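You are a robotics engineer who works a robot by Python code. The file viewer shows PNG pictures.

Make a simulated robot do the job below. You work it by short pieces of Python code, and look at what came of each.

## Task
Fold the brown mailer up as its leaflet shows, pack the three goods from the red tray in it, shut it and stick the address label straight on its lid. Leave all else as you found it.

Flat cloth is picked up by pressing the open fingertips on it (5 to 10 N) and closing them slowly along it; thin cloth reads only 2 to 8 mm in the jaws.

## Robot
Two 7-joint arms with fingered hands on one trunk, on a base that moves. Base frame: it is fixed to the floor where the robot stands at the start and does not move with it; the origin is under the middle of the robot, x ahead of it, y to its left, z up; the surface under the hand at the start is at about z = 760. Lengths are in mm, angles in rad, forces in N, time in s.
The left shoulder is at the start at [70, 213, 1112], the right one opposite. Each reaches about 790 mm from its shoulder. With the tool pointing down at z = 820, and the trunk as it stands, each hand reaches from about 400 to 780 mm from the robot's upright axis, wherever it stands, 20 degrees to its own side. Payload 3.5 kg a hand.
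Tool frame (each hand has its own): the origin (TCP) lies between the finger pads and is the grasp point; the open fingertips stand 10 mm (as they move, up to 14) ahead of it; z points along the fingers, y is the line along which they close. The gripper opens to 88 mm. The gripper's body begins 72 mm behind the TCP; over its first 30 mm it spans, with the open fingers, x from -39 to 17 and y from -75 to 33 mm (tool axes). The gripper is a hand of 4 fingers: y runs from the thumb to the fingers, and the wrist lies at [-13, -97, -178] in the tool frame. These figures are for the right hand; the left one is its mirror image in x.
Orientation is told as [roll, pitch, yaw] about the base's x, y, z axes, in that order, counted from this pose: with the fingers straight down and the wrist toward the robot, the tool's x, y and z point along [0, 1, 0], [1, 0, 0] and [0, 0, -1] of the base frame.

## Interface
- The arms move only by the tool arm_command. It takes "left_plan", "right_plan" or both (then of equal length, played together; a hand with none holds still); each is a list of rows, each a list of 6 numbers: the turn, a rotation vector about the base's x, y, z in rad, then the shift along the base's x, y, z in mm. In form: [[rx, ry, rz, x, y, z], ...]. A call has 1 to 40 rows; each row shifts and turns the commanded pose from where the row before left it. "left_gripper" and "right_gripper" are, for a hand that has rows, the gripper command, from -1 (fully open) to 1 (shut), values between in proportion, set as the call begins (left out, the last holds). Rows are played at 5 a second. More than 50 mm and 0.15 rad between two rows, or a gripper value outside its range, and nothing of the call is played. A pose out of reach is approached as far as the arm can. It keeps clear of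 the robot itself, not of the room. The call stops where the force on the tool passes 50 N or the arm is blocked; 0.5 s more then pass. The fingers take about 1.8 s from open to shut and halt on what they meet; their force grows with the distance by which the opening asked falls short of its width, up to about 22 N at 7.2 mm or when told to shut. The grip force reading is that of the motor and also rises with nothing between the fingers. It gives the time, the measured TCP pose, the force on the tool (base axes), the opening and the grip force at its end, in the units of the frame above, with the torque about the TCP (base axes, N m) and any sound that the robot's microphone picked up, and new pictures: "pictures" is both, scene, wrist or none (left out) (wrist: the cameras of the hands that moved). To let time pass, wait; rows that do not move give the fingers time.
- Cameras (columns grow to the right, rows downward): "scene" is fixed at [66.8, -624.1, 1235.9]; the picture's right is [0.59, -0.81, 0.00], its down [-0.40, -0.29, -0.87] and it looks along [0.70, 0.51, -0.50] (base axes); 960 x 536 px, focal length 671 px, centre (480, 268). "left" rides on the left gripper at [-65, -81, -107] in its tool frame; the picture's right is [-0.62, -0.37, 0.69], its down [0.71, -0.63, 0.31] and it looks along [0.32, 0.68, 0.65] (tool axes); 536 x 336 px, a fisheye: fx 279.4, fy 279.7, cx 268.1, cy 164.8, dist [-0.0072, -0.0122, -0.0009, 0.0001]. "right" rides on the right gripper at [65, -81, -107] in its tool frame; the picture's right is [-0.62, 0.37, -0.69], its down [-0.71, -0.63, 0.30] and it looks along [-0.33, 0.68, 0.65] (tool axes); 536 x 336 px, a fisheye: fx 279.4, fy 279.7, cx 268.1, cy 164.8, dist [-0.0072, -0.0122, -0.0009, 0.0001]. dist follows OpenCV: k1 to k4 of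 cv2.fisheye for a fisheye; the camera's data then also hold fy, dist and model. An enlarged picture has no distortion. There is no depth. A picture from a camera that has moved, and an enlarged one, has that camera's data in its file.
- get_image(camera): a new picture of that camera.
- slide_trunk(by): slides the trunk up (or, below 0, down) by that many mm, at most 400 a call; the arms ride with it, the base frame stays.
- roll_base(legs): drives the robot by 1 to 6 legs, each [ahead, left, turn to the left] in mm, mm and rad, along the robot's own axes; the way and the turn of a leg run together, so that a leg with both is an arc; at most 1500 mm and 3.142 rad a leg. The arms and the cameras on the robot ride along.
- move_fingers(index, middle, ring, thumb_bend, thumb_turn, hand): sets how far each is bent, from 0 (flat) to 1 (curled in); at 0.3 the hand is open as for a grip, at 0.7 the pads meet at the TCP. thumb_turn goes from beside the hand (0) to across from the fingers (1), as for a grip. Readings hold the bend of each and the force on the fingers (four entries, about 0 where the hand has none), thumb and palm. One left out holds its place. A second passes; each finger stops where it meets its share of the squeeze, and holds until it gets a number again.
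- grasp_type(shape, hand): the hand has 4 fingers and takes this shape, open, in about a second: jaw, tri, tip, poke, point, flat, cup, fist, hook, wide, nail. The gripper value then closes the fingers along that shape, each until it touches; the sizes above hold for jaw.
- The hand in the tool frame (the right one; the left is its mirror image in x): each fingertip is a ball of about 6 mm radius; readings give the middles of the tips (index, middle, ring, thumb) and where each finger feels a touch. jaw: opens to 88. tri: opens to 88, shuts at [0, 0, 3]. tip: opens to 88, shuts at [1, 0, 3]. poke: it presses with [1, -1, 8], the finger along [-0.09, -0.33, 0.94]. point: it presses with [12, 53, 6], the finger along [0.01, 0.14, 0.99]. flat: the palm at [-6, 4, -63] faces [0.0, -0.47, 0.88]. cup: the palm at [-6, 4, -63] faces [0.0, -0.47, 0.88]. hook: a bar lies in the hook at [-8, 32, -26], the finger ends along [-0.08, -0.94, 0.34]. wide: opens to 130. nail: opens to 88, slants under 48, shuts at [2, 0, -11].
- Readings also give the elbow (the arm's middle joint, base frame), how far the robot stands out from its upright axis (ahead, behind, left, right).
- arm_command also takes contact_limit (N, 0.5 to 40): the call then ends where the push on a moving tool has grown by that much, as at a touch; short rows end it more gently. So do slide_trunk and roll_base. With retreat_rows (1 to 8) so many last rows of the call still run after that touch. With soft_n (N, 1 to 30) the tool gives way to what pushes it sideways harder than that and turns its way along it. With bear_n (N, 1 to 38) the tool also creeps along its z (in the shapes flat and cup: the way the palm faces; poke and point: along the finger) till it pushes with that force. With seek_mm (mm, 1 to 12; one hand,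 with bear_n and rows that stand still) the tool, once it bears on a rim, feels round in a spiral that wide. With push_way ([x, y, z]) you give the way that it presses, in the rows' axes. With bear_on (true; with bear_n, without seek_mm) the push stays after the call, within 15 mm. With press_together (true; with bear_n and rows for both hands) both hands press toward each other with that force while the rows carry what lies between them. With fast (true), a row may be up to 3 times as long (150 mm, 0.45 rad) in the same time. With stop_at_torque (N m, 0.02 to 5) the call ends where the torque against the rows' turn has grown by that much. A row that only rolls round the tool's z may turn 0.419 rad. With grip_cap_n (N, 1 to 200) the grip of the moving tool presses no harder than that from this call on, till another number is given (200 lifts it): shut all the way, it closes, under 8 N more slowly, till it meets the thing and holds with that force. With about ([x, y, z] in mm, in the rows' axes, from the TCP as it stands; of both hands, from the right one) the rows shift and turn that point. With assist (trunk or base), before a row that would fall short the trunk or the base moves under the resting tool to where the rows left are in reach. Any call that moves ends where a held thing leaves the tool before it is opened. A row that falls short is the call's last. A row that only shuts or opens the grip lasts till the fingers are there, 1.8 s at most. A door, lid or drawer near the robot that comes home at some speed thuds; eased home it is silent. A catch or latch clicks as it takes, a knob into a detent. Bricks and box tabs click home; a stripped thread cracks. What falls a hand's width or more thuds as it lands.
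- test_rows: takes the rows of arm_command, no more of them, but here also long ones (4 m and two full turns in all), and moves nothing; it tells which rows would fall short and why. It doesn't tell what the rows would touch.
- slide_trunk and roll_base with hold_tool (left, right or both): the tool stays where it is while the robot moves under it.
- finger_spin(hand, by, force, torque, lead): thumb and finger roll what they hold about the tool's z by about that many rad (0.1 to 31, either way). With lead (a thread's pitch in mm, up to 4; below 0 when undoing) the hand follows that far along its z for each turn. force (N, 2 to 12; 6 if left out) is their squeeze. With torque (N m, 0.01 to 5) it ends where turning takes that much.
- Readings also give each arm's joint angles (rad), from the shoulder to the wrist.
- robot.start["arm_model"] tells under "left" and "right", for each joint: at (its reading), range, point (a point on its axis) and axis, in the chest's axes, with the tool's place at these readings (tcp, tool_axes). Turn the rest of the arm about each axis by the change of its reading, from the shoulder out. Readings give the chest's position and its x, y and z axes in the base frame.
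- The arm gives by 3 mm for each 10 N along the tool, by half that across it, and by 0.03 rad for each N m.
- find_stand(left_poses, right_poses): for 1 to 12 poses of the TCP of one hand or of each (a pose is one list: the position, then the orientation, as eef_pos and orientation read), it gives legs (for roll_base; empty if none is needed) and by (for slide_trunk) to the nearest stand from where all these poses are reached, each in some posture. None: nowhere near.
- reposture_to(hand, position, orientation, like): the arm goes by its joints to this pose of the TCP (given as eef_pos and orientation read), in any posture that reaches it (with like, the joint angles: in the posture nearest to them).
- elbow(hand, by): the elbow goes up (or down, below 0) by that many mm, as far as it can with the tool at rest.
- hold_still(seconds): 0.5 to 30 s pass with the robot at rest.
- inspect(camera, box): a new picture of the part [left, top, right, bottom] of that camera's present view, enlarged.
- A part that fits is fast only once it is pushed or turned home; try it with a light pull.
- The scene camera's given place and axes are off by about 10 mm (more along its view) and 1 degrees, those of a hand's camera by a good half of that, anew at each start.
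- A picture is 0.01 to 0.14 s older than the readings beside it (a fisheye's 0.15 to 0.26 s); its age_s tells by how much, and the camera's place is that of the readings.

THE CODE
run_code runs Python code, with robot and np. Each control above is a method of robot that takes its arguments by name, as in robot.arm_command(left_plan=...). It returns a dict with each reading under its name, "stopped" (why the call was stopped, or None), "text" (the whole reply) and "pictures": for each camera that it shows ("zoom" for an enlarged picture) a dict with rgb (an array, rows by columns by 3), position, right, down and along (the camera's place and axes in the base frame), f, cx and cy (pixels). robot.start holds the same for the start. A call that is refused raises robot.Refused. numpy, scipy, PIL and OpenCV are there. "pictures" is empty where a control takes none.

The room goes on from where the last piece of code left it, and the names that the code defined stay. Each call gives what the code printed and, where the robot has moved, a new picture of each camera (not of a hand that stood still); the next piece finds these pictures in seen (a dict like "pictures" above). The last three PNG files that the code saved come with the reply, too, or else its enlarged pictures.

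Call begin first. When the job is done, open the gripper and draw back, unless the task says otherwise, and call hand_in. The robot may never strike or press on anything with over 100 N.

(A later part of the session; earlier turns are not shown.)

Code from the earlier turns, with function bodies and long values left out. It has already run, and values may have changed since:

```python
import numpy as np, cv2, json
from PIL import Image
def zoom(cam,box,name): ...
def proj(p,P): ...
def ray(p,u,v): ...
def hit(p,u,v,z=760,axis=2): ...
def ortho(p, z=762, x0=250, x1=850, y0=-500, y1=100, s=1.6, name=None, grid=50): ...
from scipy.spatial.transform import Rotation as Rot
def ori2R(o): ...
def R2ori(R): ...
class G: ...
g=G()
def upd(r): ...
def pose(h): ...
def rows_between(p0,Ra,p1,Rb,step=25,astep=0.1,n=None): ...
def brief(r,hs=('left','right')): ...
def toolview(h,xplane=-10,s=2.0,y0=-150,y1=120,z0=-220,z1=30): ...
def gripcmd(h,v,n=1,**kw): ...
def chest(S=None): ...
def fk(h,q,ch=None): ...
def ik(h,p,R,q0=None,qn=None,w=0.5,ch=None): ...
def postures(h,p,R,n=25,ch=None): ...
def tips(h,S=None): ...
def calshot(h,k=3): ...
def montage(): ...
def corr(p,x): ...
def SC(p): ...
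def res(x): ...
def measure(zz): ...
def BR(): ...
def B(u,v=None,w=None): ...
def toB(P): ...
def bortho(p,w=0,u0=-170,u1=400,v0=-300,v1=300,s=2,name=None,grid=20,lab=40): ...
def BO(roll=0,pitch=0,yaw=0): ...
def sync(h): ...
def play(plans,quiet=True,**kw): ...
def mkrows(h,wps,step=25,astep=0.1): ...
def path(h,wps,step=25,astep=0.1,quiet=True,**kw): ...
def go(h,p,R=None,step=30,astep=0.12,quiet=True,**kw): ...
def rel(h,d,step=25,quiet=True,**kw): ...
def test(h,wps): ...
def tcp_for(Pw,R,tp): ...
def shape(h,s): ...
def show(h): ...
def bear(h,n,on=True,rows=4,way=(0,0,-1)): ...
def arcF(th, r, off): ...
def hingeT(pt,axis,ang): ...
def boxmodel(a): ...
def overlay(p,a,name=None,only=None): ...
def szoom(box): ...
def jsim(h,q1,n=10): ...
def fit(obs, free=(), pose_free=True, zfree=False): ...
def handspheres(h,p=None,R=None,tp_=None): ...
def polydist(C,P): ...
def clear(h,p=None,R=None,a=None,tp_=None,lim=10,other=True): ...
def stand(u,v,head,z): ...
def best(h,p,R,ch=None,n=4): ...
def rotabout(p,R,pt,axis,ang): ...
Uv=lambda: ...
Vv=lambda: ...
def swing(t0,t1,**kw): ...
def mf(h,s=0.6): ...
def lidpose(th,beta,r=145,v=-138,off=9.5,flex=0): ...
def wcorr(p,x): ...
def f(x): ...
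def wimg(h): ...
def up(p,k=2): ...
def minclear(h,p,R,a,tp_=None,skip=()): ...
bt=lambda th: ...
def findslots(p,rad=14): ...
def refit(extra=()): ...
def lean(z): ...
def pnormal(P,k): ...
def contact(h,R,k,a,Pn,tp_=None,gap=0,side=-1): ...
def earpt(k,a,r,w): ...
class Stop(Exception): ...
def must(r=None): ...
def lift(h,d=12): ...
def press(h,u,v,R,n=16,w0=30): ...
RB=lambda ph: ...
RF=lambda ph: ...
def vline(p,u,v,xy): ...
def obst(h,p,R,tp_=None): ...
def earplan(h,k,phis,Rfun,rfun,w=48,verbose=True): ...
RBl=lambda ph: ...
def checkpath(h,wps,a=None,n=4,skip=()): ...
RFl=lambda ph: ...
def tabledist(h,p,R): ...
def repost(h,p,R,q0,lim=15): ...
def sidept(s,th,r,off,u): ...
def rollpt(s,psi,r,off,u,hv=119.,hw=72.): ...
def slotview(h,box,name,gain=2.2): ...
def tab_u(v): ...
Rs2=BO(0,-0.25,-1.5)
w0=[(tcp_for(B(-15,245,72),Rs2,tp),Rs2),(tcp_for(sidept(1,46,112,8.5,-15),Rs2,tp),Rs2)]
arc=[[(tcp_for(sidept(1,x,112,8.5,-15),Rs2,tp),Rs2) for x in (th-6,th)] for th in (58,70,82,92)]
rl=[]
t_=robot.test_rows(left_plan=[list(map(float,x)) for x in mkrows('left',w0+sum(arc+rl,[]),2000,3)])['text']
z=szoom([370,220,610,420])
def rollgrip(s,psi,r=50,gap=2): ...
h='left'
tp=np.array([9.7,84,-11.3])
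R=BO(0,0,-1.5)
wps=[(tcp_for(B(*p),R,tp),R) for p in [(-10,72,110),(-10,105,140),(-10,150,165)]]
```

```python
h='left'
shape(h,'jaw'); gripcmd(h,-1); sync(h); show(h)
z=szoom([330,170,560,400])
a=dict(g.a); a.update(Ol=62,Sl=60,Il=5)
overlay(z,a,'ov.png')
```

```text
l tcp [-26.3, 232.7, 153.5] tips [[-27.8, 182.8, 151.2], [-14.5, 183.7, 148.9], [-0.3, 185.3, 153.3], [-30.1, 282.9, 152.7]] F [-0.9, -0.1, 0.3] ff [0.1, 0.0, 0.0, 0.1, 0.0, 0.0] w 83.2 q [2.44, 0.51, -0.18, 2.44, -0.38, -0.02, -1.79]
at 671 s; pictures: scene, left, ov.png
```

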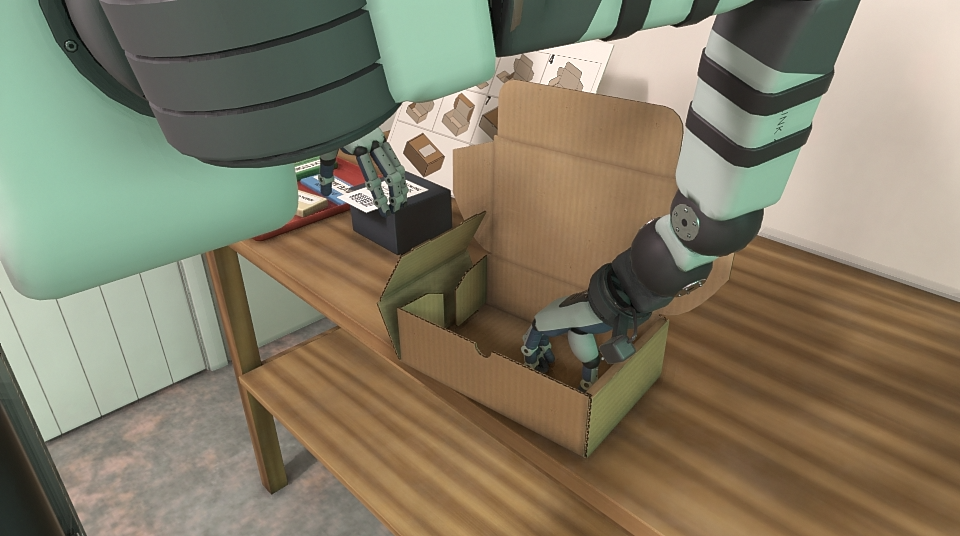

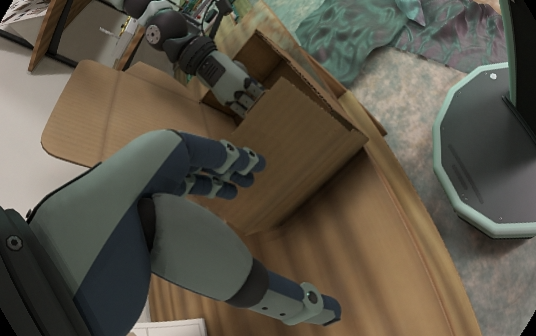

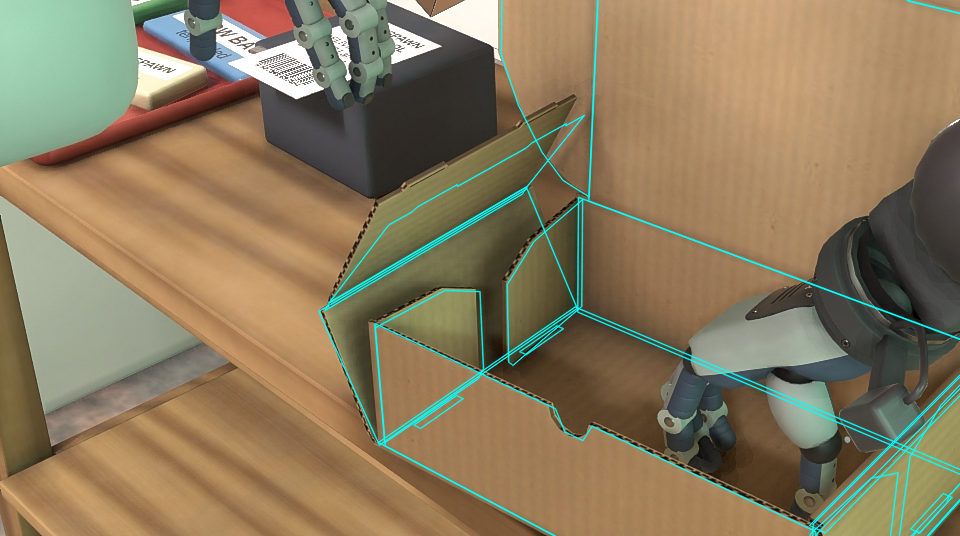

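```python
M=boxmodel(a); print(np.round(M['Il'],0).tolist())
g.a.update(a)
i1,i2=2,11
print(proj(z,B(M['Il'][2])),proj(z,B(M['Il'][11])), np.round(M['Ol'],0).tolist())
p2=proj(z,B(M['Il'][2])); 
obs=[(z,'Il',2,(575,97)),(z,'Il',11,(376,203))] if p2[0]>480 else [(z,'Il',11,(575,97)),(z,'Il',2,(376,203))]
fit(obs,free=('Sl',),pose_free=False)
M=boxmodel(g.a); print(np.round(M['Il'],0).tolist())
```

```text
[[-74.0, 152.0, 68.0], [74.0, 152.0, 68.0], [71.0, 109.0, 124.0], [56.0, 109.0, 124.0], [54.0, 107.0, 127.0], [27.0, 107.0, 127.0], [25.0, 109.0, 124.0], [-25.0, 109.0, 124.0], [-27.0, 107.0, 127.0], [-54.0, 107.0, 127.0], [-56.0, 109.0, 124.0], [-71.0, 109.0, 124.0]]
[583.87945929 114.93217758] [388.3170312  224.57675087] [[-78.0, 121.0, -1.0], [78.0, 121.0, -1.0], [78.0, 155.0, 64.0], [-78.0, 155.0, 64.0]]
bc [ 580.  -313.7  763. ] yaw -3.23 {'Sl': np.float64(52.2)} res [-2.4  1.6 -1.2  2. ]
[[-74.0, 152.0, 69.0], [74.0, 152.0, 69.0], [71.0, 118.0, 130.0], [56.0, 118.0, 130.0], [54.0, 116.0, 133.0], [27.0, 116.0, 133.0], [25.0, 118.0, 130.0], [-25.0, 118.0, 130.0], [-27.0, 116.0, 133.0], [-54.0, 116.0, 133.0], [-56.0, 118.0, 130.0], [-71.0, 118.0, 130.0]]
at 671 s; pictures: none, as the robot has not moved
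```

```python
h='left'
Rj=BO(0,0,-1.57); tpj=np.array([9.3,50,3])
wp=lambda p:(tcp_for(B(*p),Rj,tpj),Rj)
wps=[wp(p) for p in [(0,148,132),(0,112,117),(0,80,103),(0,68,88),(0,65,74)]]
print(test(h,wps))
path(h,wps[:1],step=15); must(); show(h)
for w in wps[1:]:
    path(h,[w],step=6,contact_limit=5); show(h)
    if not g.ok: print('stop',g.S['stopped']); break
z=szoom([330,170,600,400])
```

```text
every row is in reach
None
l tcp [-8.2, 197.1, 134.6] tips [[-13.2, 147.4, 132.5], [0.1, 147.3, 130.2], [14.4, 147.9, 134.6], [-8.4, 247.4, 133.6]] F [0.2, -0.1, -0.1] ff [0.1, 0.0, 0.1, 0.0, 0.0, 0.0] w 82.9 q [2.3, 0.42, -0.02, 2.32, -0.38, -0.02, -1.72]
l tcp [-9.2, 161.4, 120.2] tips [[-14.3, 111.7, 118.1], [-1.0, 111.5, 115.8], [13.3, 112.1, 120.2], [-9.2, 211.7, 119.1]] F [-0.1, 0.4, 0.7] ff [0.0, 0.3, 0.1, 0.1, 0.0, 0.0] w 82.9 q [2.2, 0.34, 0.09, 2.28, -0.37, 0.07, -1.64]
l tcp [-10.4, 129.0, 107.3] tips [[-15.4, 79.2, 105.3], [-1.3, 79.1, 105.1], [12.2, 79.8, 107.5], [-10.6, 179.2, 106.1]] F [0.2, -0.3, 1.0] ff [0.0, 0.7, 0.0, 0.0, 0.0, 0.0] w 82.4 q [2.12, 0.26, 0.18, 2.23, -0.36, 0.14, -1.56]
l tcp [-9.6, 117.7, 91.3] tips [[-14.6, 68.0, 89.4], [0.1, 67.7, 88.0], [13.0, 68.5, 91.6], [-9.8, 168.0, 90.0]] F [0.1, 1.0, 1.6] ff [0.0, 1.4, 0.0, 0.1, 0.0, 0.1] w 82.9 q [2.06, 0.23, 0.21, 2.18, -0.36, 0.17, -1.55]
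l tcp [-9.8, 114.6, 78.4] tips [[-14.8, 64.9, 76.5], [-0.6, 64.7, 75.8], [12.8, 65.4, 78.6], [-10.0, 164.9, 77.1]] F [0.4, 1.2, 0.3] ff [0.0, 1.5, 0.1, 0.1, 0.0, 0.0] w 82.6 q [2.0, 0.22, 0.22, 2.15, -0.36, 0.18, -1.56]
at 679 s; pictures: scene, left, 627_zoom.png
```

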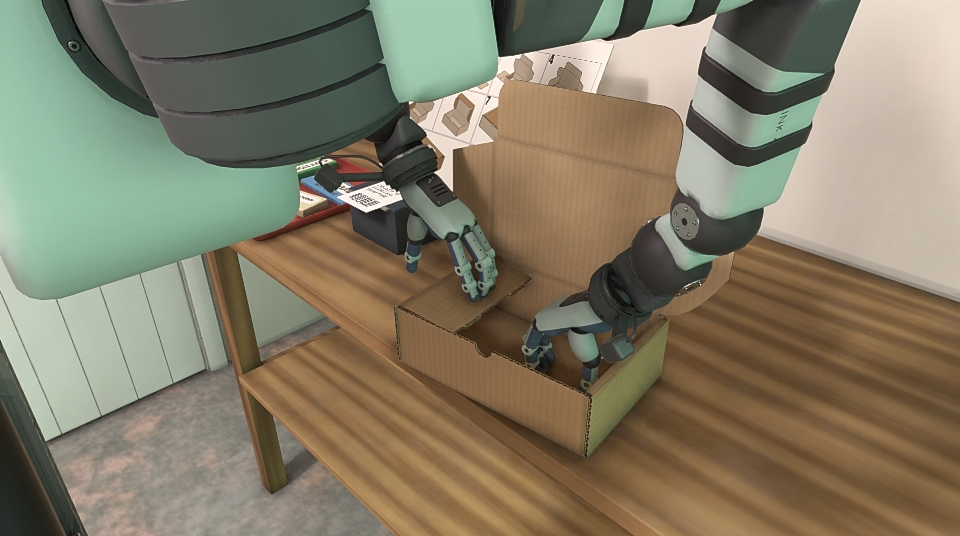

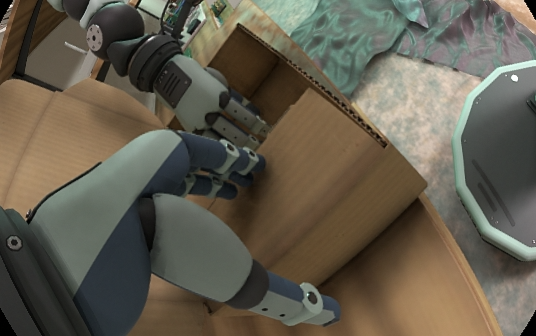

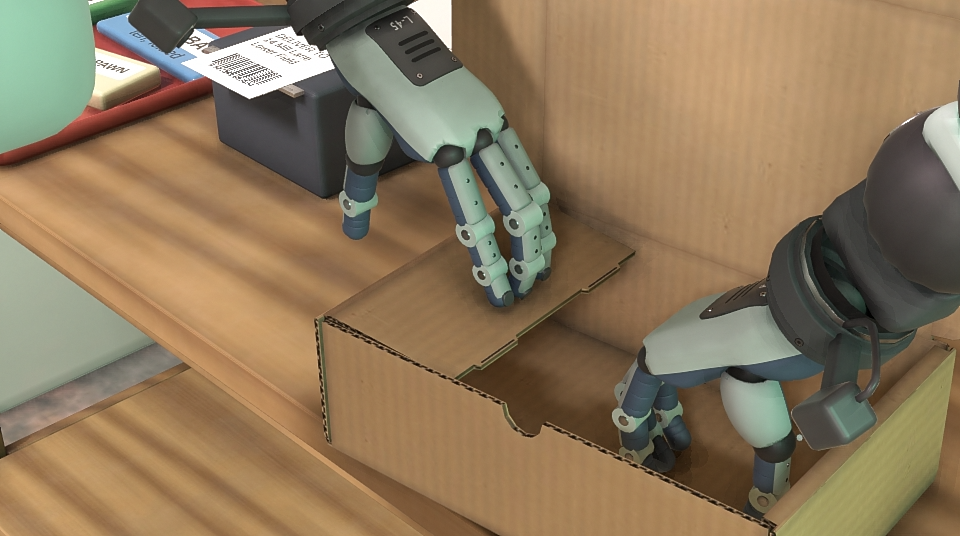

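```python
h='left'
for psi,gap in [(108,6),(122,2),(136,2),(148,1),(159,1),(169,1),(177,1)]:
    p,gv=rollgrip(1,psi,50,gap)
    go(h,p,Rj,step=3,left_gripper=float(gv),contact_limit=8); print(psi,round(gv,2),g.S['stopped'],g.S.get('sound')); show(h)
    if not g.ok: break
z=szoom([330,170,600,400])
```

```text
108 -0.35 None None
l tcp [-8.7, 101.7, 65.2] tips [[-13.4, 66.0, 61.9], [-0.1, 66.5, 61.0], [13.8, 65.6, 65.2], [-8.7, 137.9, 62.7]] F [-0.7, -0.6, 1.3] ff [0.0, 1.7, 0.0, 0.0, 0.1, 0.1] w 58.0 q [1.96, 0.18, 0.25, 2.1, -0.35, 0.2, -1.52]
122 -0.18 None None
l tcp [-8.5, 101.3, 54.5] tips [[-14.5, 68.9, 51.9], [0.7, 69.5, 51.3], [14.5, 73.7, 53.9], [-8.5, 132.0, 51.9]] F [-0.1, 0.2, 0.6] ff [0.2, 1.9, 0.1, 0.0, 0.2, 0.0] w 49.9 q [1.92, 0.18, 0.25, 2.08, -0.36, 0.21, -1.54]
136 -0.04 None None
l tcp [-9.3, 103.7, 45.7] tips [[-13.5, 76.0, 43.6], [0.0, 76.1, 43.6], [13.2, 81.0, 45.8], [-8.9, 132.2, 44.0]] F [-0.5, -0.9, 2.2] ff [0.4, 0.1, 1.5, 0.0, 1.0, 0.0] w 42.5 q [1.89, 0.18, 0.24, 2.06, -0.37, 0.21, -1.55]
148 0.14 None None
l tcp [-9.2, 107.7, 38.0] tips [[-13.9, 85.2, 34.3], [-0.2, 84.0, 35.0], [14.2, 86.8, 38.1], [-9.5, 130.3, 35.8]] F [-0.1, 2.2, 3.0] ff [1.3, 0.8, 0.4, 0.1, 4.1, 0.0] w 34.2 q [1.87, 0.18, 0.23, 2.04, -0.38, 0.21, -1.56]
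159 0.32 None None
l tcp [-8.9, 112.2, 31.6] tips [[-14.3, 94.4, 28.6], [0.0, 93.4, 28.3], [14.5, 94.1, 31.3], [-8.1, 130.7, 29.9]] F [-0.3, 3.1, 3.4] ff [1.3, 0.5, 0.0, 0.0, 3.4, 0.0] w 27.1 q [1.84, 0.19, 0.22, 2.03, -0.39, 0.21, -1.58]
169 0.5 None None
l tcp [-9.1, 114.8, 29.6] tips [[-14.6, 98.8, 26.3], [1.1, 97.9, 26.4], [14.4, 97.4, 29.2], [-9.3, 129.2, 27.0]] F [0.4, 0.9, 6.6] ff [8.5, 4.4, 1.5, 0.0, 15.7, 0.0] w 22.5 q [1.84, 0.2, 0.21, 2.03, -0.4, 0.21, -1.6]
177 0.66 None None
l tcp [-8.4, 116.3, 29.6] tips [[-12.8, 100.3, 26.9], [0.4, 99.8, 26.9], [14.0, 99.9, 29.6], [-8.2, 130.5, 27.1]] F [-0.7, -1.0, 10.1] ff [11.8, 7.4, 2.6, 0.1, 19.9, 0.0] w 21.1 q [1.83, 0.2, 0.21, 2.03, -0.41, 0.2, -1.61]
at 688 s; pictures: scene, left, 636_zoom.png
```

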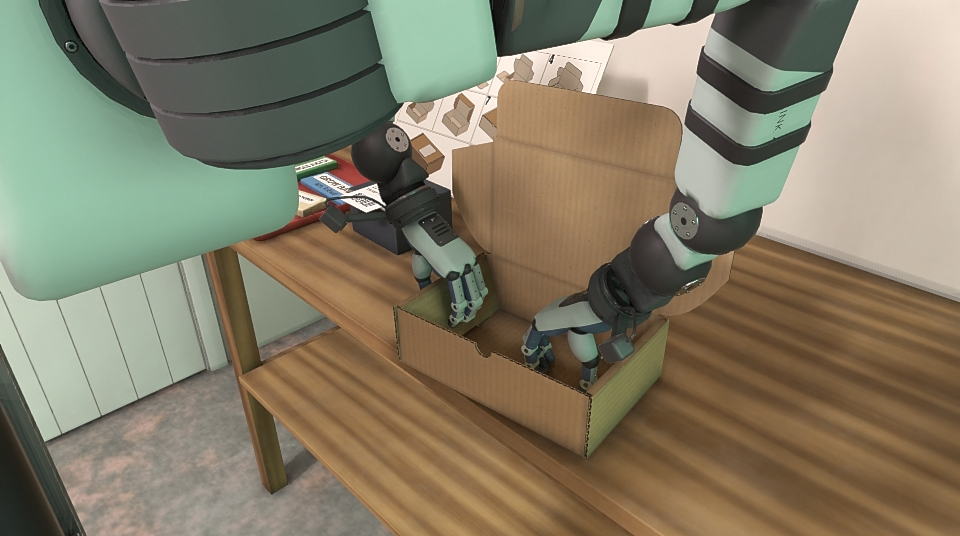

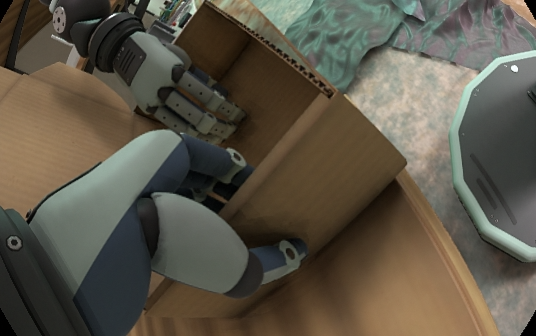

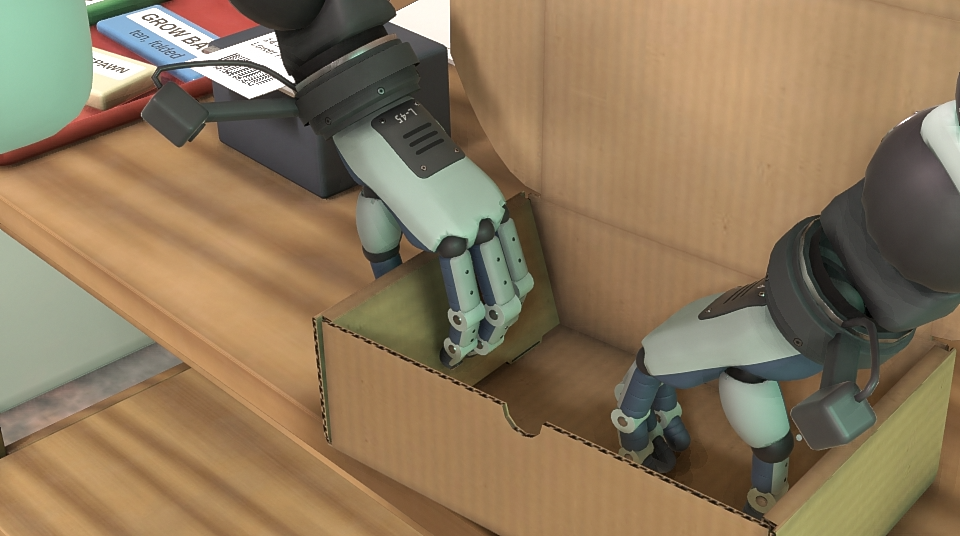

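```python
h='left'
rel(h,(0,0,5),step=2.5); print(g.S['text'][-300:]); show(h)
r=gripcmd(h,1,n=5); print(g.S['stopped'],[k for k in g.S if 'sound' in k or 'heard' in k]); show(h)
print(mf(h,2)); show(h); print(g.S['text'][-200:])
z=szoom([380,240,560,380])
```

```text
a turn about the tool's z of: [1.745, -0.873]
trunk travel left (down, up): [-758.0, 82.0]
robot x, y, heading: [219.9, -174.3, -0.249]
stands out: [461.0, 265.0, 325.0, 344.0]
chest position: [221.8, -176.1, 1193.9]
chest axes: [[0.97, -0.243, -0.0021], [0.243, 0.97, 0.0003], [0.002, -0.0009, 1.0]]
l tcp [-8.7, 116.9, 31.4] tips [[-13.4, 100.9, 28.9], [0.2, 100.4, 28.6], [13.8, 100.5, 31.3], [-8.4, 131.1, 29.0]] F [-0.7, -3.5, 0.5] ff [8.3, 5.1, 2.0, 0.0, 12.9, 0.0] w 19.7 q [1.84, 0.2, 0.21, 2.04, -0.4, 0.2, -1.6]
None []
l tcp [-9.0, 118.1, 30.9] tips [[-12.8, 102.9, 28.4], [-0.4, 102.1, 27.4], [13.0, 103.4, 30.1], [-9.4, 131.3, 30.6]] F [-0.4, -3.1, -0.2] ff [10.4, 6.8, 2.0, 0.0, 17.1, 0.0] w 19.2 q [1.84, 0.2, 0.2, 2.04, -0.4, 0.2, -1.6]
[-1.6  -1.88 -0.06]
l tcp [-9.5, 118.5, 30.0] tips [[-12.7, 105.3, 28.0], [-0.4, 105.0, 28.3], [13.1, 104.3, 29.1], [-9.1, 130.4, 29.0]] F [-2.7, -1.4, 0.1] ff [9.5, 5.9, 2.1, 0.0, 16.6, 0.0] w 18.1 q [1.84, 0.2, 0.2, 2.04, -0.4, 0.2, -1.6]
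ng: [219.9, -174.3, -0.249]
stands out: [460.0, 265.0, 326.0, 341.0]
chest position: [221.8, -176.2, 1193.7]
chest axes: [[0.9701, -0.2429, -0.0017], [0.2429, 0.9701, -0.0003], [0.0017, -0.0001, 1.0]]
at 692 s; pictures: scene, left, 641_zoom.png
```

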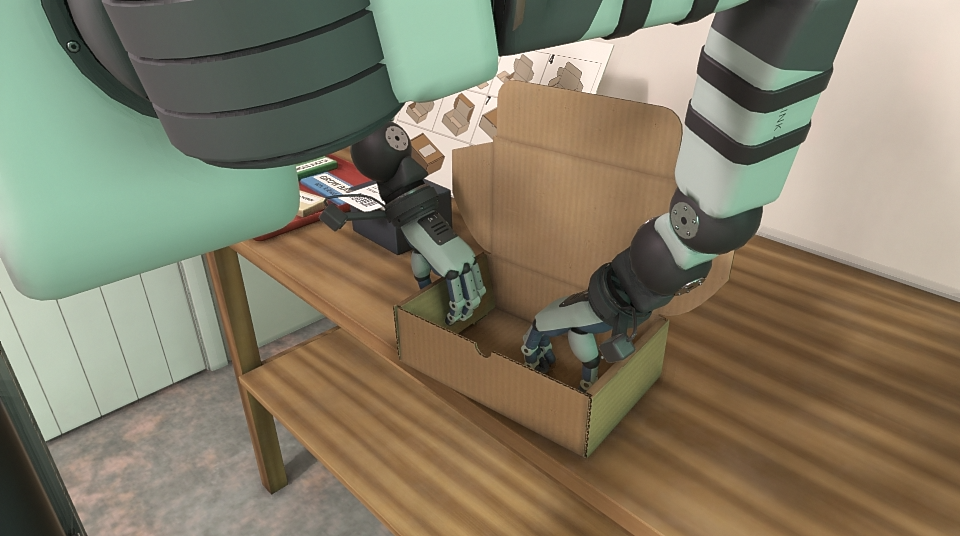

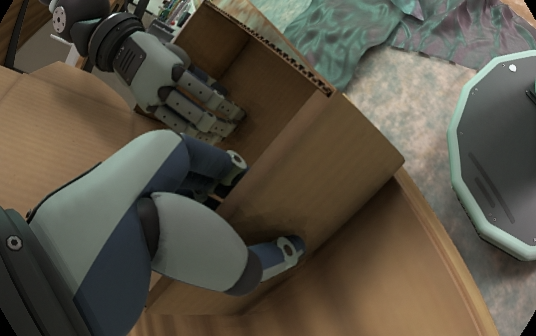

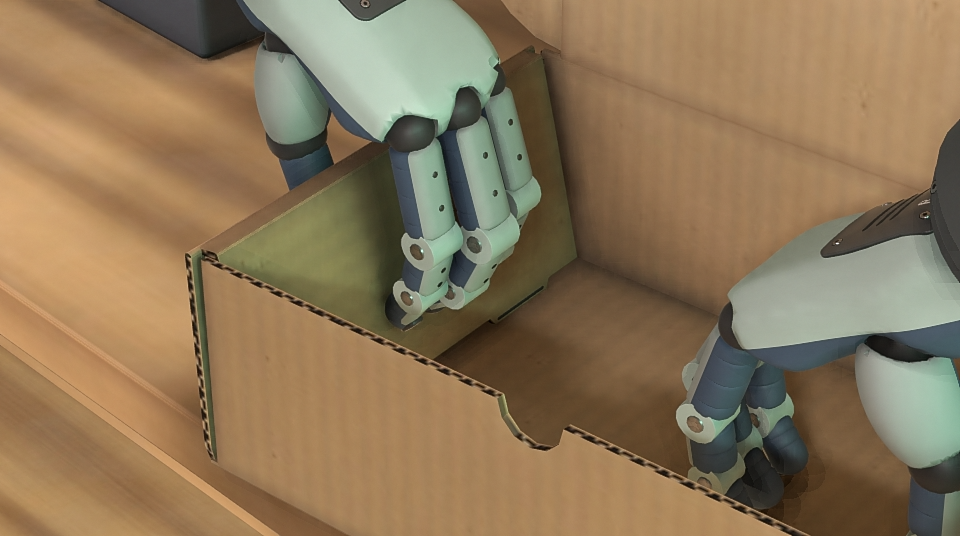

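```python
h='left'
rel(h,(0,0.8,2.5),step=2.5); show(h)
for k in range(3):
    print(mf(h,1.5)); show(h); 
    t=g.S['text']; print([l for l in t.split('\n') if 'click' in l or 'sound' in l or 'heard' in l])
z=szoom([380,240,560,380])
```

```text
l tcp [-8.4, 119.3, 33.0] tips [[-12.5, 108.4, 31.3], [0.2, 106.8, 31.2], [14.5, 107.5, 34.1], [-7.9, 130.3, 31.9]] F [-0.5, 1.7, -0.8] ff [8.0, 4.3, 1.3, 0.0, 16.2, 0.0] w 13.8 q [1.85, 0.2, 0.2, 2.04, -0.4, 0.2, -1.6]
[-0.43  2.99 -0.72]
l tcp [-7.9, 121.9, 33.2] tips [[-11.9, 113.3, 31.2], [2.0, 112.3, 31.1], [15.3, 112.9, 33.9], [-8.1, 130.4, 30.9]] F [-1.3, 4.4, -1.1] ff [7.2, 3.5, 1.3, 0.1, 16.4, 0.1] w 8.8 q [1.85, 0.21, 0.2, 2.05, -0.4, 0.2, -1.6]
[]
[-0.54  4.14 -0.11]
l tcp [-7.8, 121.6, 33.0] tips [[-13.7, 113.5, 29.8], [1.5, 113.9, 30.7], [15.4, 112.6, 33.7], [-7.9, 130.7, 30.9]] F [-0.3, 5.3, -0.7] ff [7.3, 3.9, 1.8, 0.1, 17.5, 0.0] w 6.6 q [1.85, 0.21, 0.2, 2.04, -0.4, 0.2, -1.6]
[]
[-0.25  4.26 -0.62]
l tcp [-7.8, 121.4, 33.0] tips [[-13.7, 113.3, 29.8], [1.5, 113.7, 30.7], [15.4, 112.4, 33.7], [-7.9, 130.5, 30.9]] F [-0.4, 3.9, -1.1] ff [7.8, 4.4, 1.8, 0.0, 17.8, 0.0] w 6.6 q [1.85, 0.21, 0.2, 2.04, -0.4, 0.2, -1.6]
[]
at 699 s; pictures: scene, left, 647_zoom.png
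```

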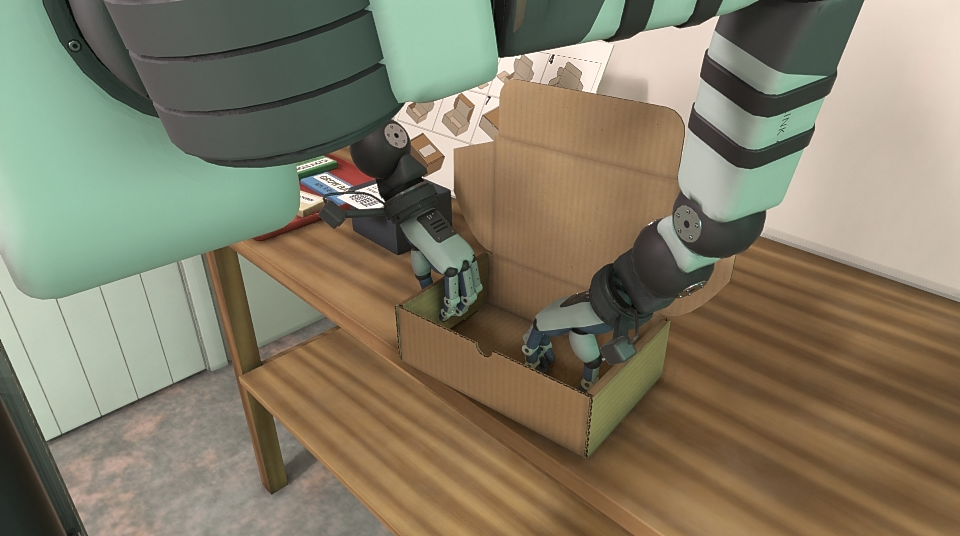

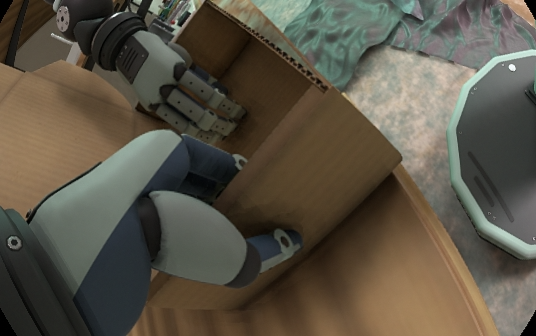

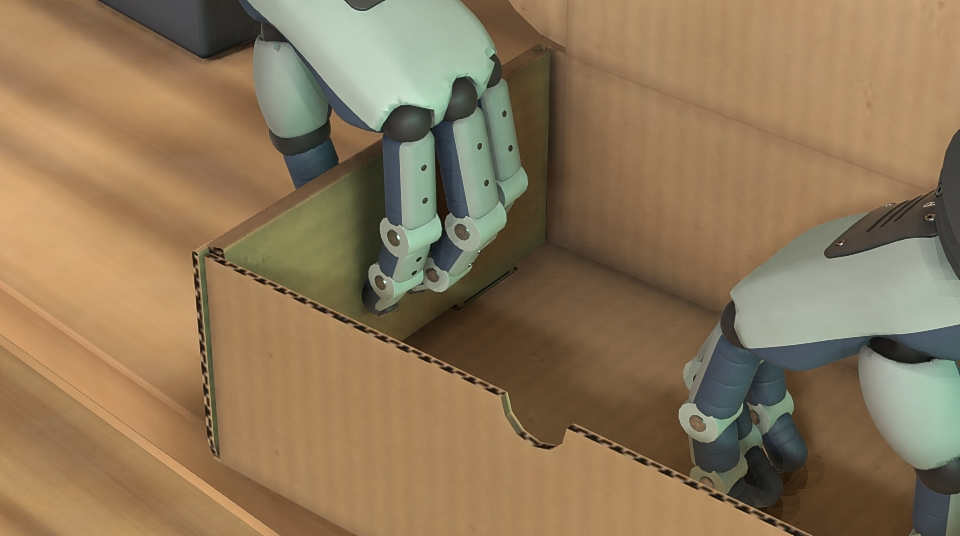

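```python
h='left'
def snd():
    t=g.S['text']; return [l for l in t.split('\n') if any(w in l for w in ('click','sound','heard','thud','crack','microphone'))]
rel(h,(0,1.5,-3),step=1.5); print(snd()); show(h)
rel(h,(0,0,-3),step=1.5,contact_limit=10); print(snd(),g.S['stopped']); show(h)
print(mf(h,1.5),snd())
gripcmd(h,0.45,n=5); print(snd(),g.S['stopped']); show(h)
print(mf(h,1.5),snd()); show(h)
z=szoom([380,240,560,380])
```

```text
[]
l tcp [-8.0, 120.6, 30.4] tips [[-13.9, 112.5, 27.2], [-0.3, 112.8, 28.5], [14.7, 112.8, 31.8], [-8.0, 129.7, 28.3]] F [-0.9, 2.4, -0.4] ff [8.1, 5.2, 2.8, 0.1, 18.4, 0.0] w 7.0 q [1.84, 0.21, 0.2, 2.04, -0.4, 0.2, -1.61]
[] None
l tcp [-8.1, 121.2, 30.0] tips [[-13.3, 113.3, 27.3], [-0.4, 113.4, 28.1], [14.5, 113.4, 31.4], [-8.1, 130.3, 27.9]] F [0.2, 3.9, 4.8] ff [8.7, 5.7, 3.0, 0.0, 20.1, 0.1] w 7.0 q [1.84, 0.21, 0.2, 2.04, -0.41, 0.2, -1.61]
[0.16 3.   4.87] []
['heard: click, click'] None
l tcp [-9.4, 121.2, 30.0] tips [[-14.9, 103.4, 27.1], [1.1, 103.3, 27.5], [13.6, 102.8, 30.2], [-9.5, 140.3, 27.5]] F [0.0, 0.0, 0.3] ff [0.1, 0.0, 0.1, 0.1, 0.0, 0.1] w 24.9 q [1.84, 0.21, 0.2, 2.04, -0.41, 0.2, -1.61]
[-0.18  0.06  0.04] []
l tcp [-9.0, 121.2, 29.8] tips [[-14.5, 103.4, 26.9], [1.5, 103.3, 27.4], [14.0, 102.8, 30.0], [-9.1, 140.3, 27.3]] F [0.4, -0.5, -0.2] ff [0.0, 0.1, 0.0, 0.0, 0.0, 0.0] w 24.9 q [1.84, 0.21, 0.2, 2.04, -0.41, 0.2, -1.61]
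at 708 s; pictures: scene, left, 654_zoom.png
```

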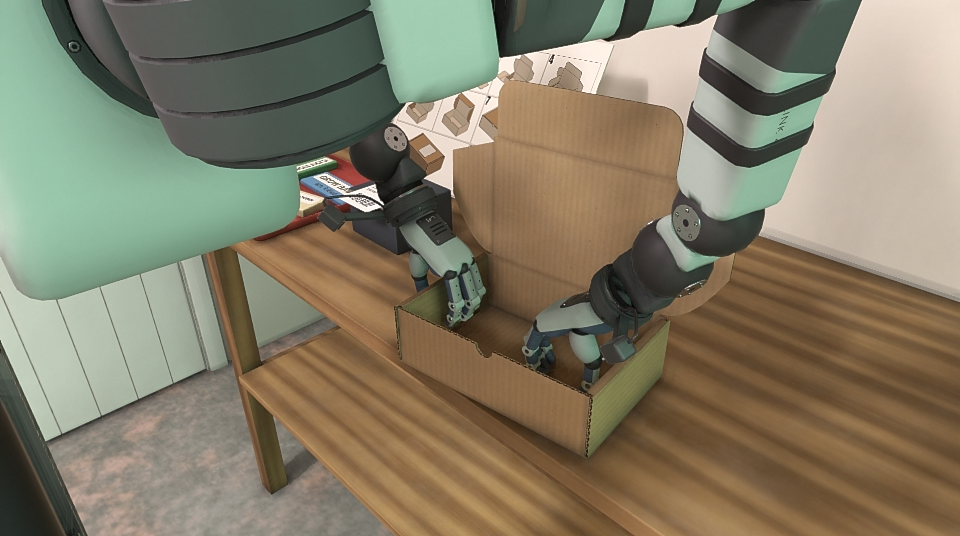

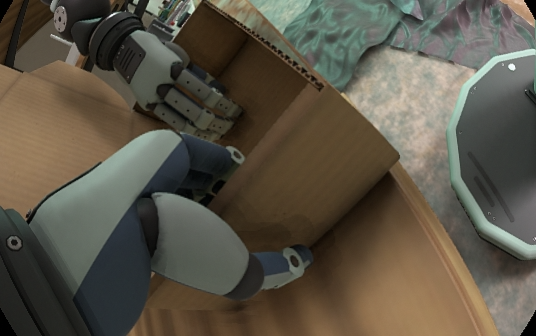

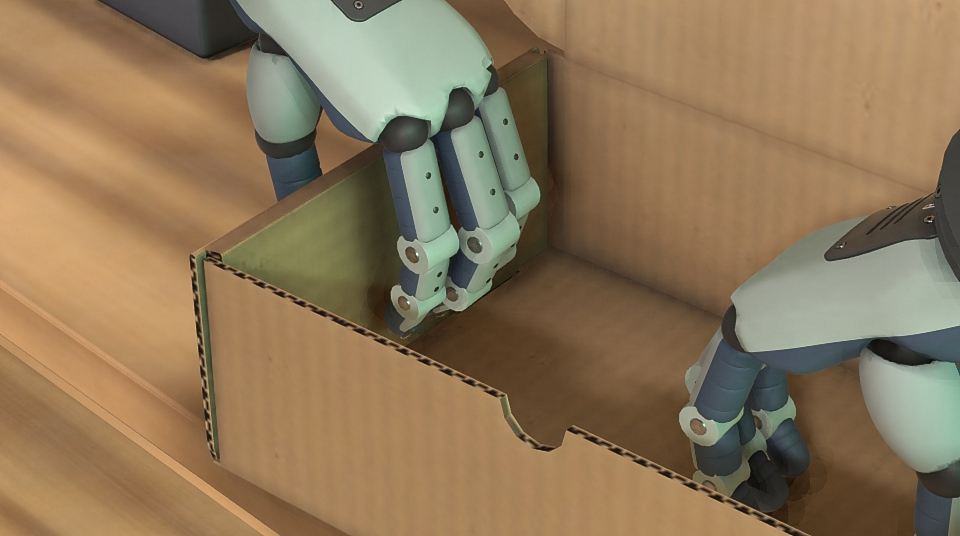

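```python
g.a.update(Ol=90,Sl=90,Il=90,eBl=90)
lift('right',14); show('right')
sync('left'); rel('left',(0,-1.5,14),step=7); show('left')
Rr=BO(0,0,1.57)
wps=[(B(-9,-46,100),Rr),(B(-9,-119.5,100),Rr),(B(-9,-119.5,45),Rr)]
print(test('right',wps))
path('right',wps[:2],step=20); must(); show('right')
z=szoom([350,60,760,470]); overlay(z,g.a,'ov.png')
M=boxmodel(g.a)
for k in ['L','Wl','T']: print(k,np.round(M[k],0).tolist())
```

```text
r tcp [-7.1, -48.1, 16.0] tips [[-12.4, -20.5, 12.4], [2.2, -20.3, 13.3], [16.2, -20.3, 16.4], [-7.6, -75.7, 13.9]] F [-0.3, -0.6, -0.2] ff [0.0, 0.0, 0.0, 0.0, 0.1, 0.1] w 43.9 q [1.8, 0.26, 0.22, 1.77, -0.33, -0.25, -1.88]
l tcp [-8.6, 118.1, 43.5] tips [[-14.1, 100.3, 40.6], [1.9, 100.2, 41.0], [14.4, 99.7, 43.7], [-8.7, 137.2, 41.0]] F [0.0, 0.9, 0.1] ff [0.0, 0.0, 0.0, 0.0, 0.0, 0.0] w 24.9 q [1.89, 0.21, 0.2, 2.07, -0.4, 0.2, -1.6]
every row is in reach
None
r tcp [-10.9, -121.0, 100.5] tips [[-16.4, -93.4, 96.9], [-1.7, -93.1, 97.7], [12.3, -93.1, 100.8], [-11.3, -148.6, 98.4]] F [-0.3, 0.2, 0.0] ff [0.0, 0.0, 0.0, 0.1, 0.0, 0.1] w 43.9 q [2.1, 0.4, 0.07, 1.91, -0.35, -0.45, -1.93]
L [[78.0, -112.0, 71.0], [89.0, -112.0, 220.0], [89.0, 112.0, 220.0], [78.0, 112.0, 71.0]]
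Wl [[78.0, 112.0, 73.0], [78.0, 130.0, 77.0], [79.0, 145.0, 89.0], [81.0, 162.0, 111.0], [83.0, 175.0, 137.0], [87.0, 175.0, 191.0], [89.0, 112.0, 217.0]]
T [[89.0, -108.0, 220.0], [93.0, -106.0, 269.0], [94.0, -101.0, 280.0], [94.0, -90.0, 285.0], [94.0, 90.0, 285.0], [94.0, 101.0, 280.0], [93.0, 106.0, 269.0], [89.0, 108.0, 220.0]]
at 712 s; pictures: scene, right, left, ov.png
```

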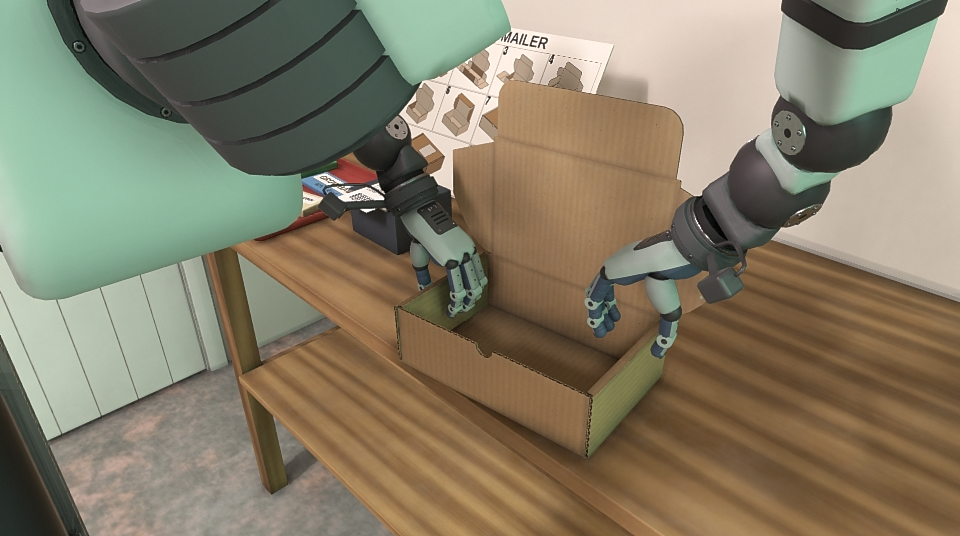

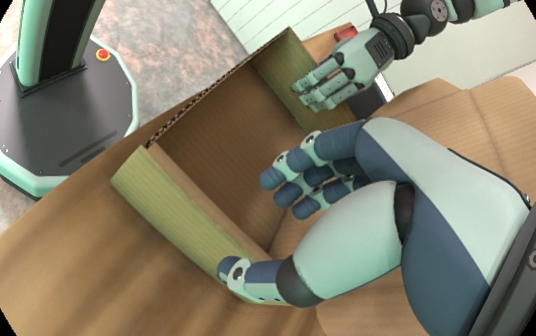

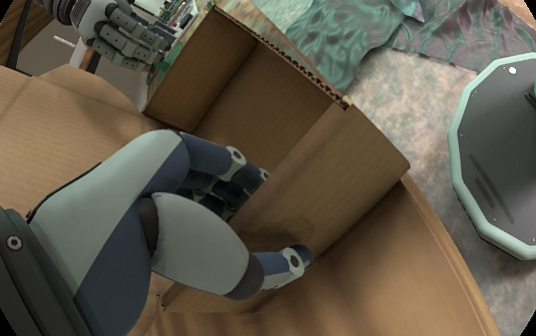

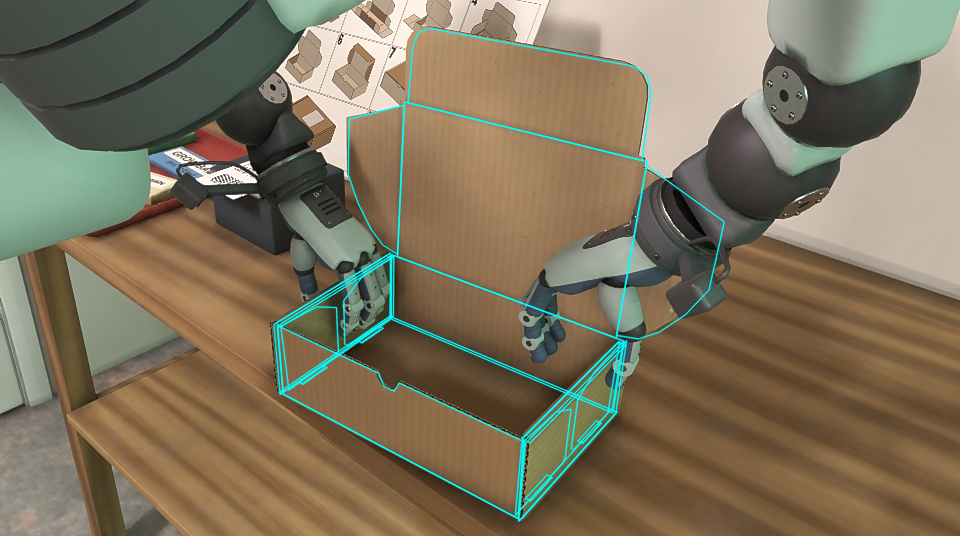

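```python
go('right',B(-9,-119,45),Rr,step=12,right_gripper=0.45,contact_limit=6); must()
go('left',B(-9,119.5,44),Rj,step=5)
upd(robot.arm_command(left_plan=[[0]*6]*6,right_plan=[[0]*6]*6,left_gripper=1,right_gripper=1,grip_cap_n=10))
print(g.S['stopped'],snd()); show('left'); show('right')
```

```text
None []
l tcp [-8.0, 119.3, 45.3] tips [[-13.0, 111.8, 42.3], [1.2, 111.3, 41.7], [15.2, 110.5, 45.8], [-8.0, 128.5, 43.6]] F [-0.3, -1.7, -0.3] ff [4.7, 4.0, 1.4, 0.0, 9.0, 0.0] w 6.7 q [1.89, 0.21, 0.2, 2.08, -0.4, 0.2, -1.6]
r tcp [-10.2, -119.3, 43.5] tips [[-14.0, -111.3, 40.1], [-1.3, -109.9, 39.9], [12.8, -111.0, 42.8], [-9.8, -127.4, 41.3]] F [0.7, 1.8, 0.0] ff [4.8, 3.2, 3.3, 0.0, 10.4, 0.0] w 5.1 q [1.92, 0.38, 0.09, 1.79, -0.38, -0.4, -1.96]
at 719 s; pictures: scene, right, left
```

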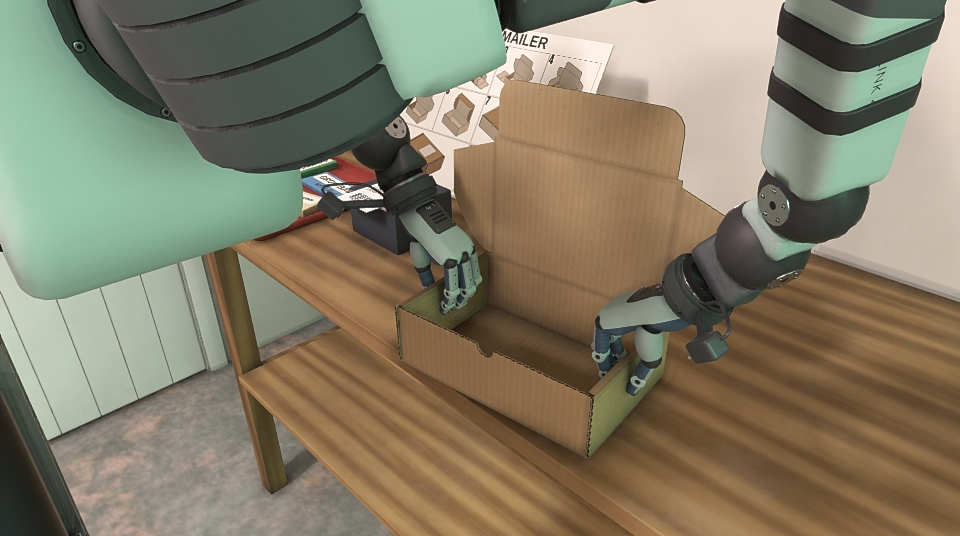

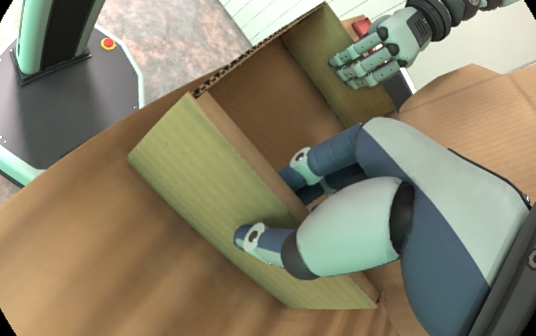

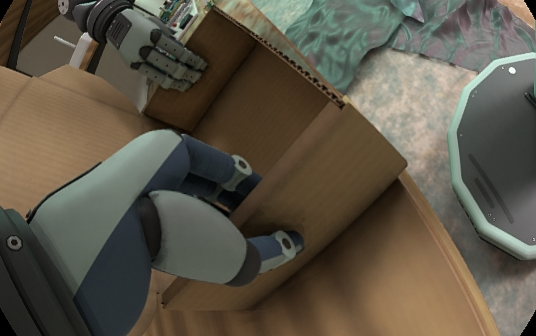

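```python
def Rz(a): return Rot.from_rotvec([0,0,a]).as_matrix()
def carry(bc1,yaw1,dz=2,n=10,hands=('left','right')):
    bc0=g.bc.copy(); y0=g.byaw; plans={}
    for h in hands:
        p0,R0=g.cmd[h]; rows=[]; p,R=p0,R0
        for k in range(1,n+1):
            t=k/n; Q=Rz((yaw1-y0)*t); c=bc0+(np.asarray(bc1)-bc0)*t
            p1=c+Q@(p0-bc0)+np.array([0,0,dz if k<n else 0]); R1=Q@R0
            rows.append(np.r_[Rot.from_matrix(R1@R.T).as_rotvec(),p1-p]); p,R=p1,R1
        plans[h]=rows
    print(robot.test_rows(**{h+'_plan':[list(map(float,x)) for x in r] for h,r in plans.items()})['text'][:300])
    play(plans); must()
    g.bc=np.array(bc1,float); g.byaw=yaw1
carry([655,-335,763],np.radians(-12))
show('left'); show('right')
upd(robot.arm_command(left_plan=[[0]*6]*4,right_plan=[[0]*6]*4,left_gripper=0.4,right_gripper=0.4,grip_cap_n=200))
print(snd())
sync('left'); sync('right')
play({'left':[[0,0,0,0,0,15]]*4,'right':[[0,0,0,0,0,15]]*4}); show('left'); show('right')
z=szoom([380,40,800,460]); overlay(z,g.a,'ov.png')
```

```text
every row is in reach
left fingertips at the last pose, as now bent (base frame): [[664.0, -222.0, 804.0], [678.0, -225.0, 804.0], [691.0, -229.0, 807.0], [672.0, -207.0, 805.0]]
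right fingertips at the last pose, as now bent (base frame): [[619.0, -441.0, 805.0], [632.0, -443.0, 805.0], [645.0, -44
l tcp [-9.9, 119.9, 44.5] tips [[-14.9, 112.3, 41.5], [-0.1, 111.0, 41.4], [13.3, 111.3, 45.0], [-10.0, 129.1, 42.8]] F [0.2, 0.6, 0.1] ff [3.8, 4.2, 1.3, 0.1, 9.4, 0.0] w 6.4 q [1.85, 0.16, 0.21, 1.66, -0.4, -0.21, -1.53]
r tcp [-8.9, -120.4, 45.1] tips [[-14.5, -111.9, 41.9], [2.2, -112.1, 41.4], [14.1, -111.9, 44.6], [-8.6, -128.5, 42.9]] F [-0.8, 0.1, 2.2] ff [3.7, 2.9, 3.5, 0.1, 10.5, 0.0] w 4.5 q [1.85, 0.4, 0.17, 1.58, -0.37, -0.47, -1.79]
[]
l tcp [-9.8, 119.8, 104.6] tips [[-15.0, 99.8, 102.0], [0.7, 101.0, 102.0], [13.1, 101.2, 103.7], [-10.1, 140.1, 101.3]] F [-0.1, 0.6, 0.5] ff [0.0, 0.0, 0.0, 0.0, 0.0, 0.1] w 25.9 q [2.03, 0.17, 0.21, 1.78, -0.39, -0.26, -1.49]
r tcp [-9.4, -119.7, 104.6] tips [[-14.5, -100.5, 101.5], [-0.9, -101.7, 101.9], [13.1, -99.0, 104.4], [-9.8, -139.2, 103.0]] F [0.1, 0.4, 1.0] ff [0.0, 0.1, 0.1, 0.1, 0.1, 0.0] w 26.9 q [2.04, 0.43, 0.16, 1.71, -0.31, -0.51, -1.76]
at 725 s; pictures: scene, right, left, ov.png
```

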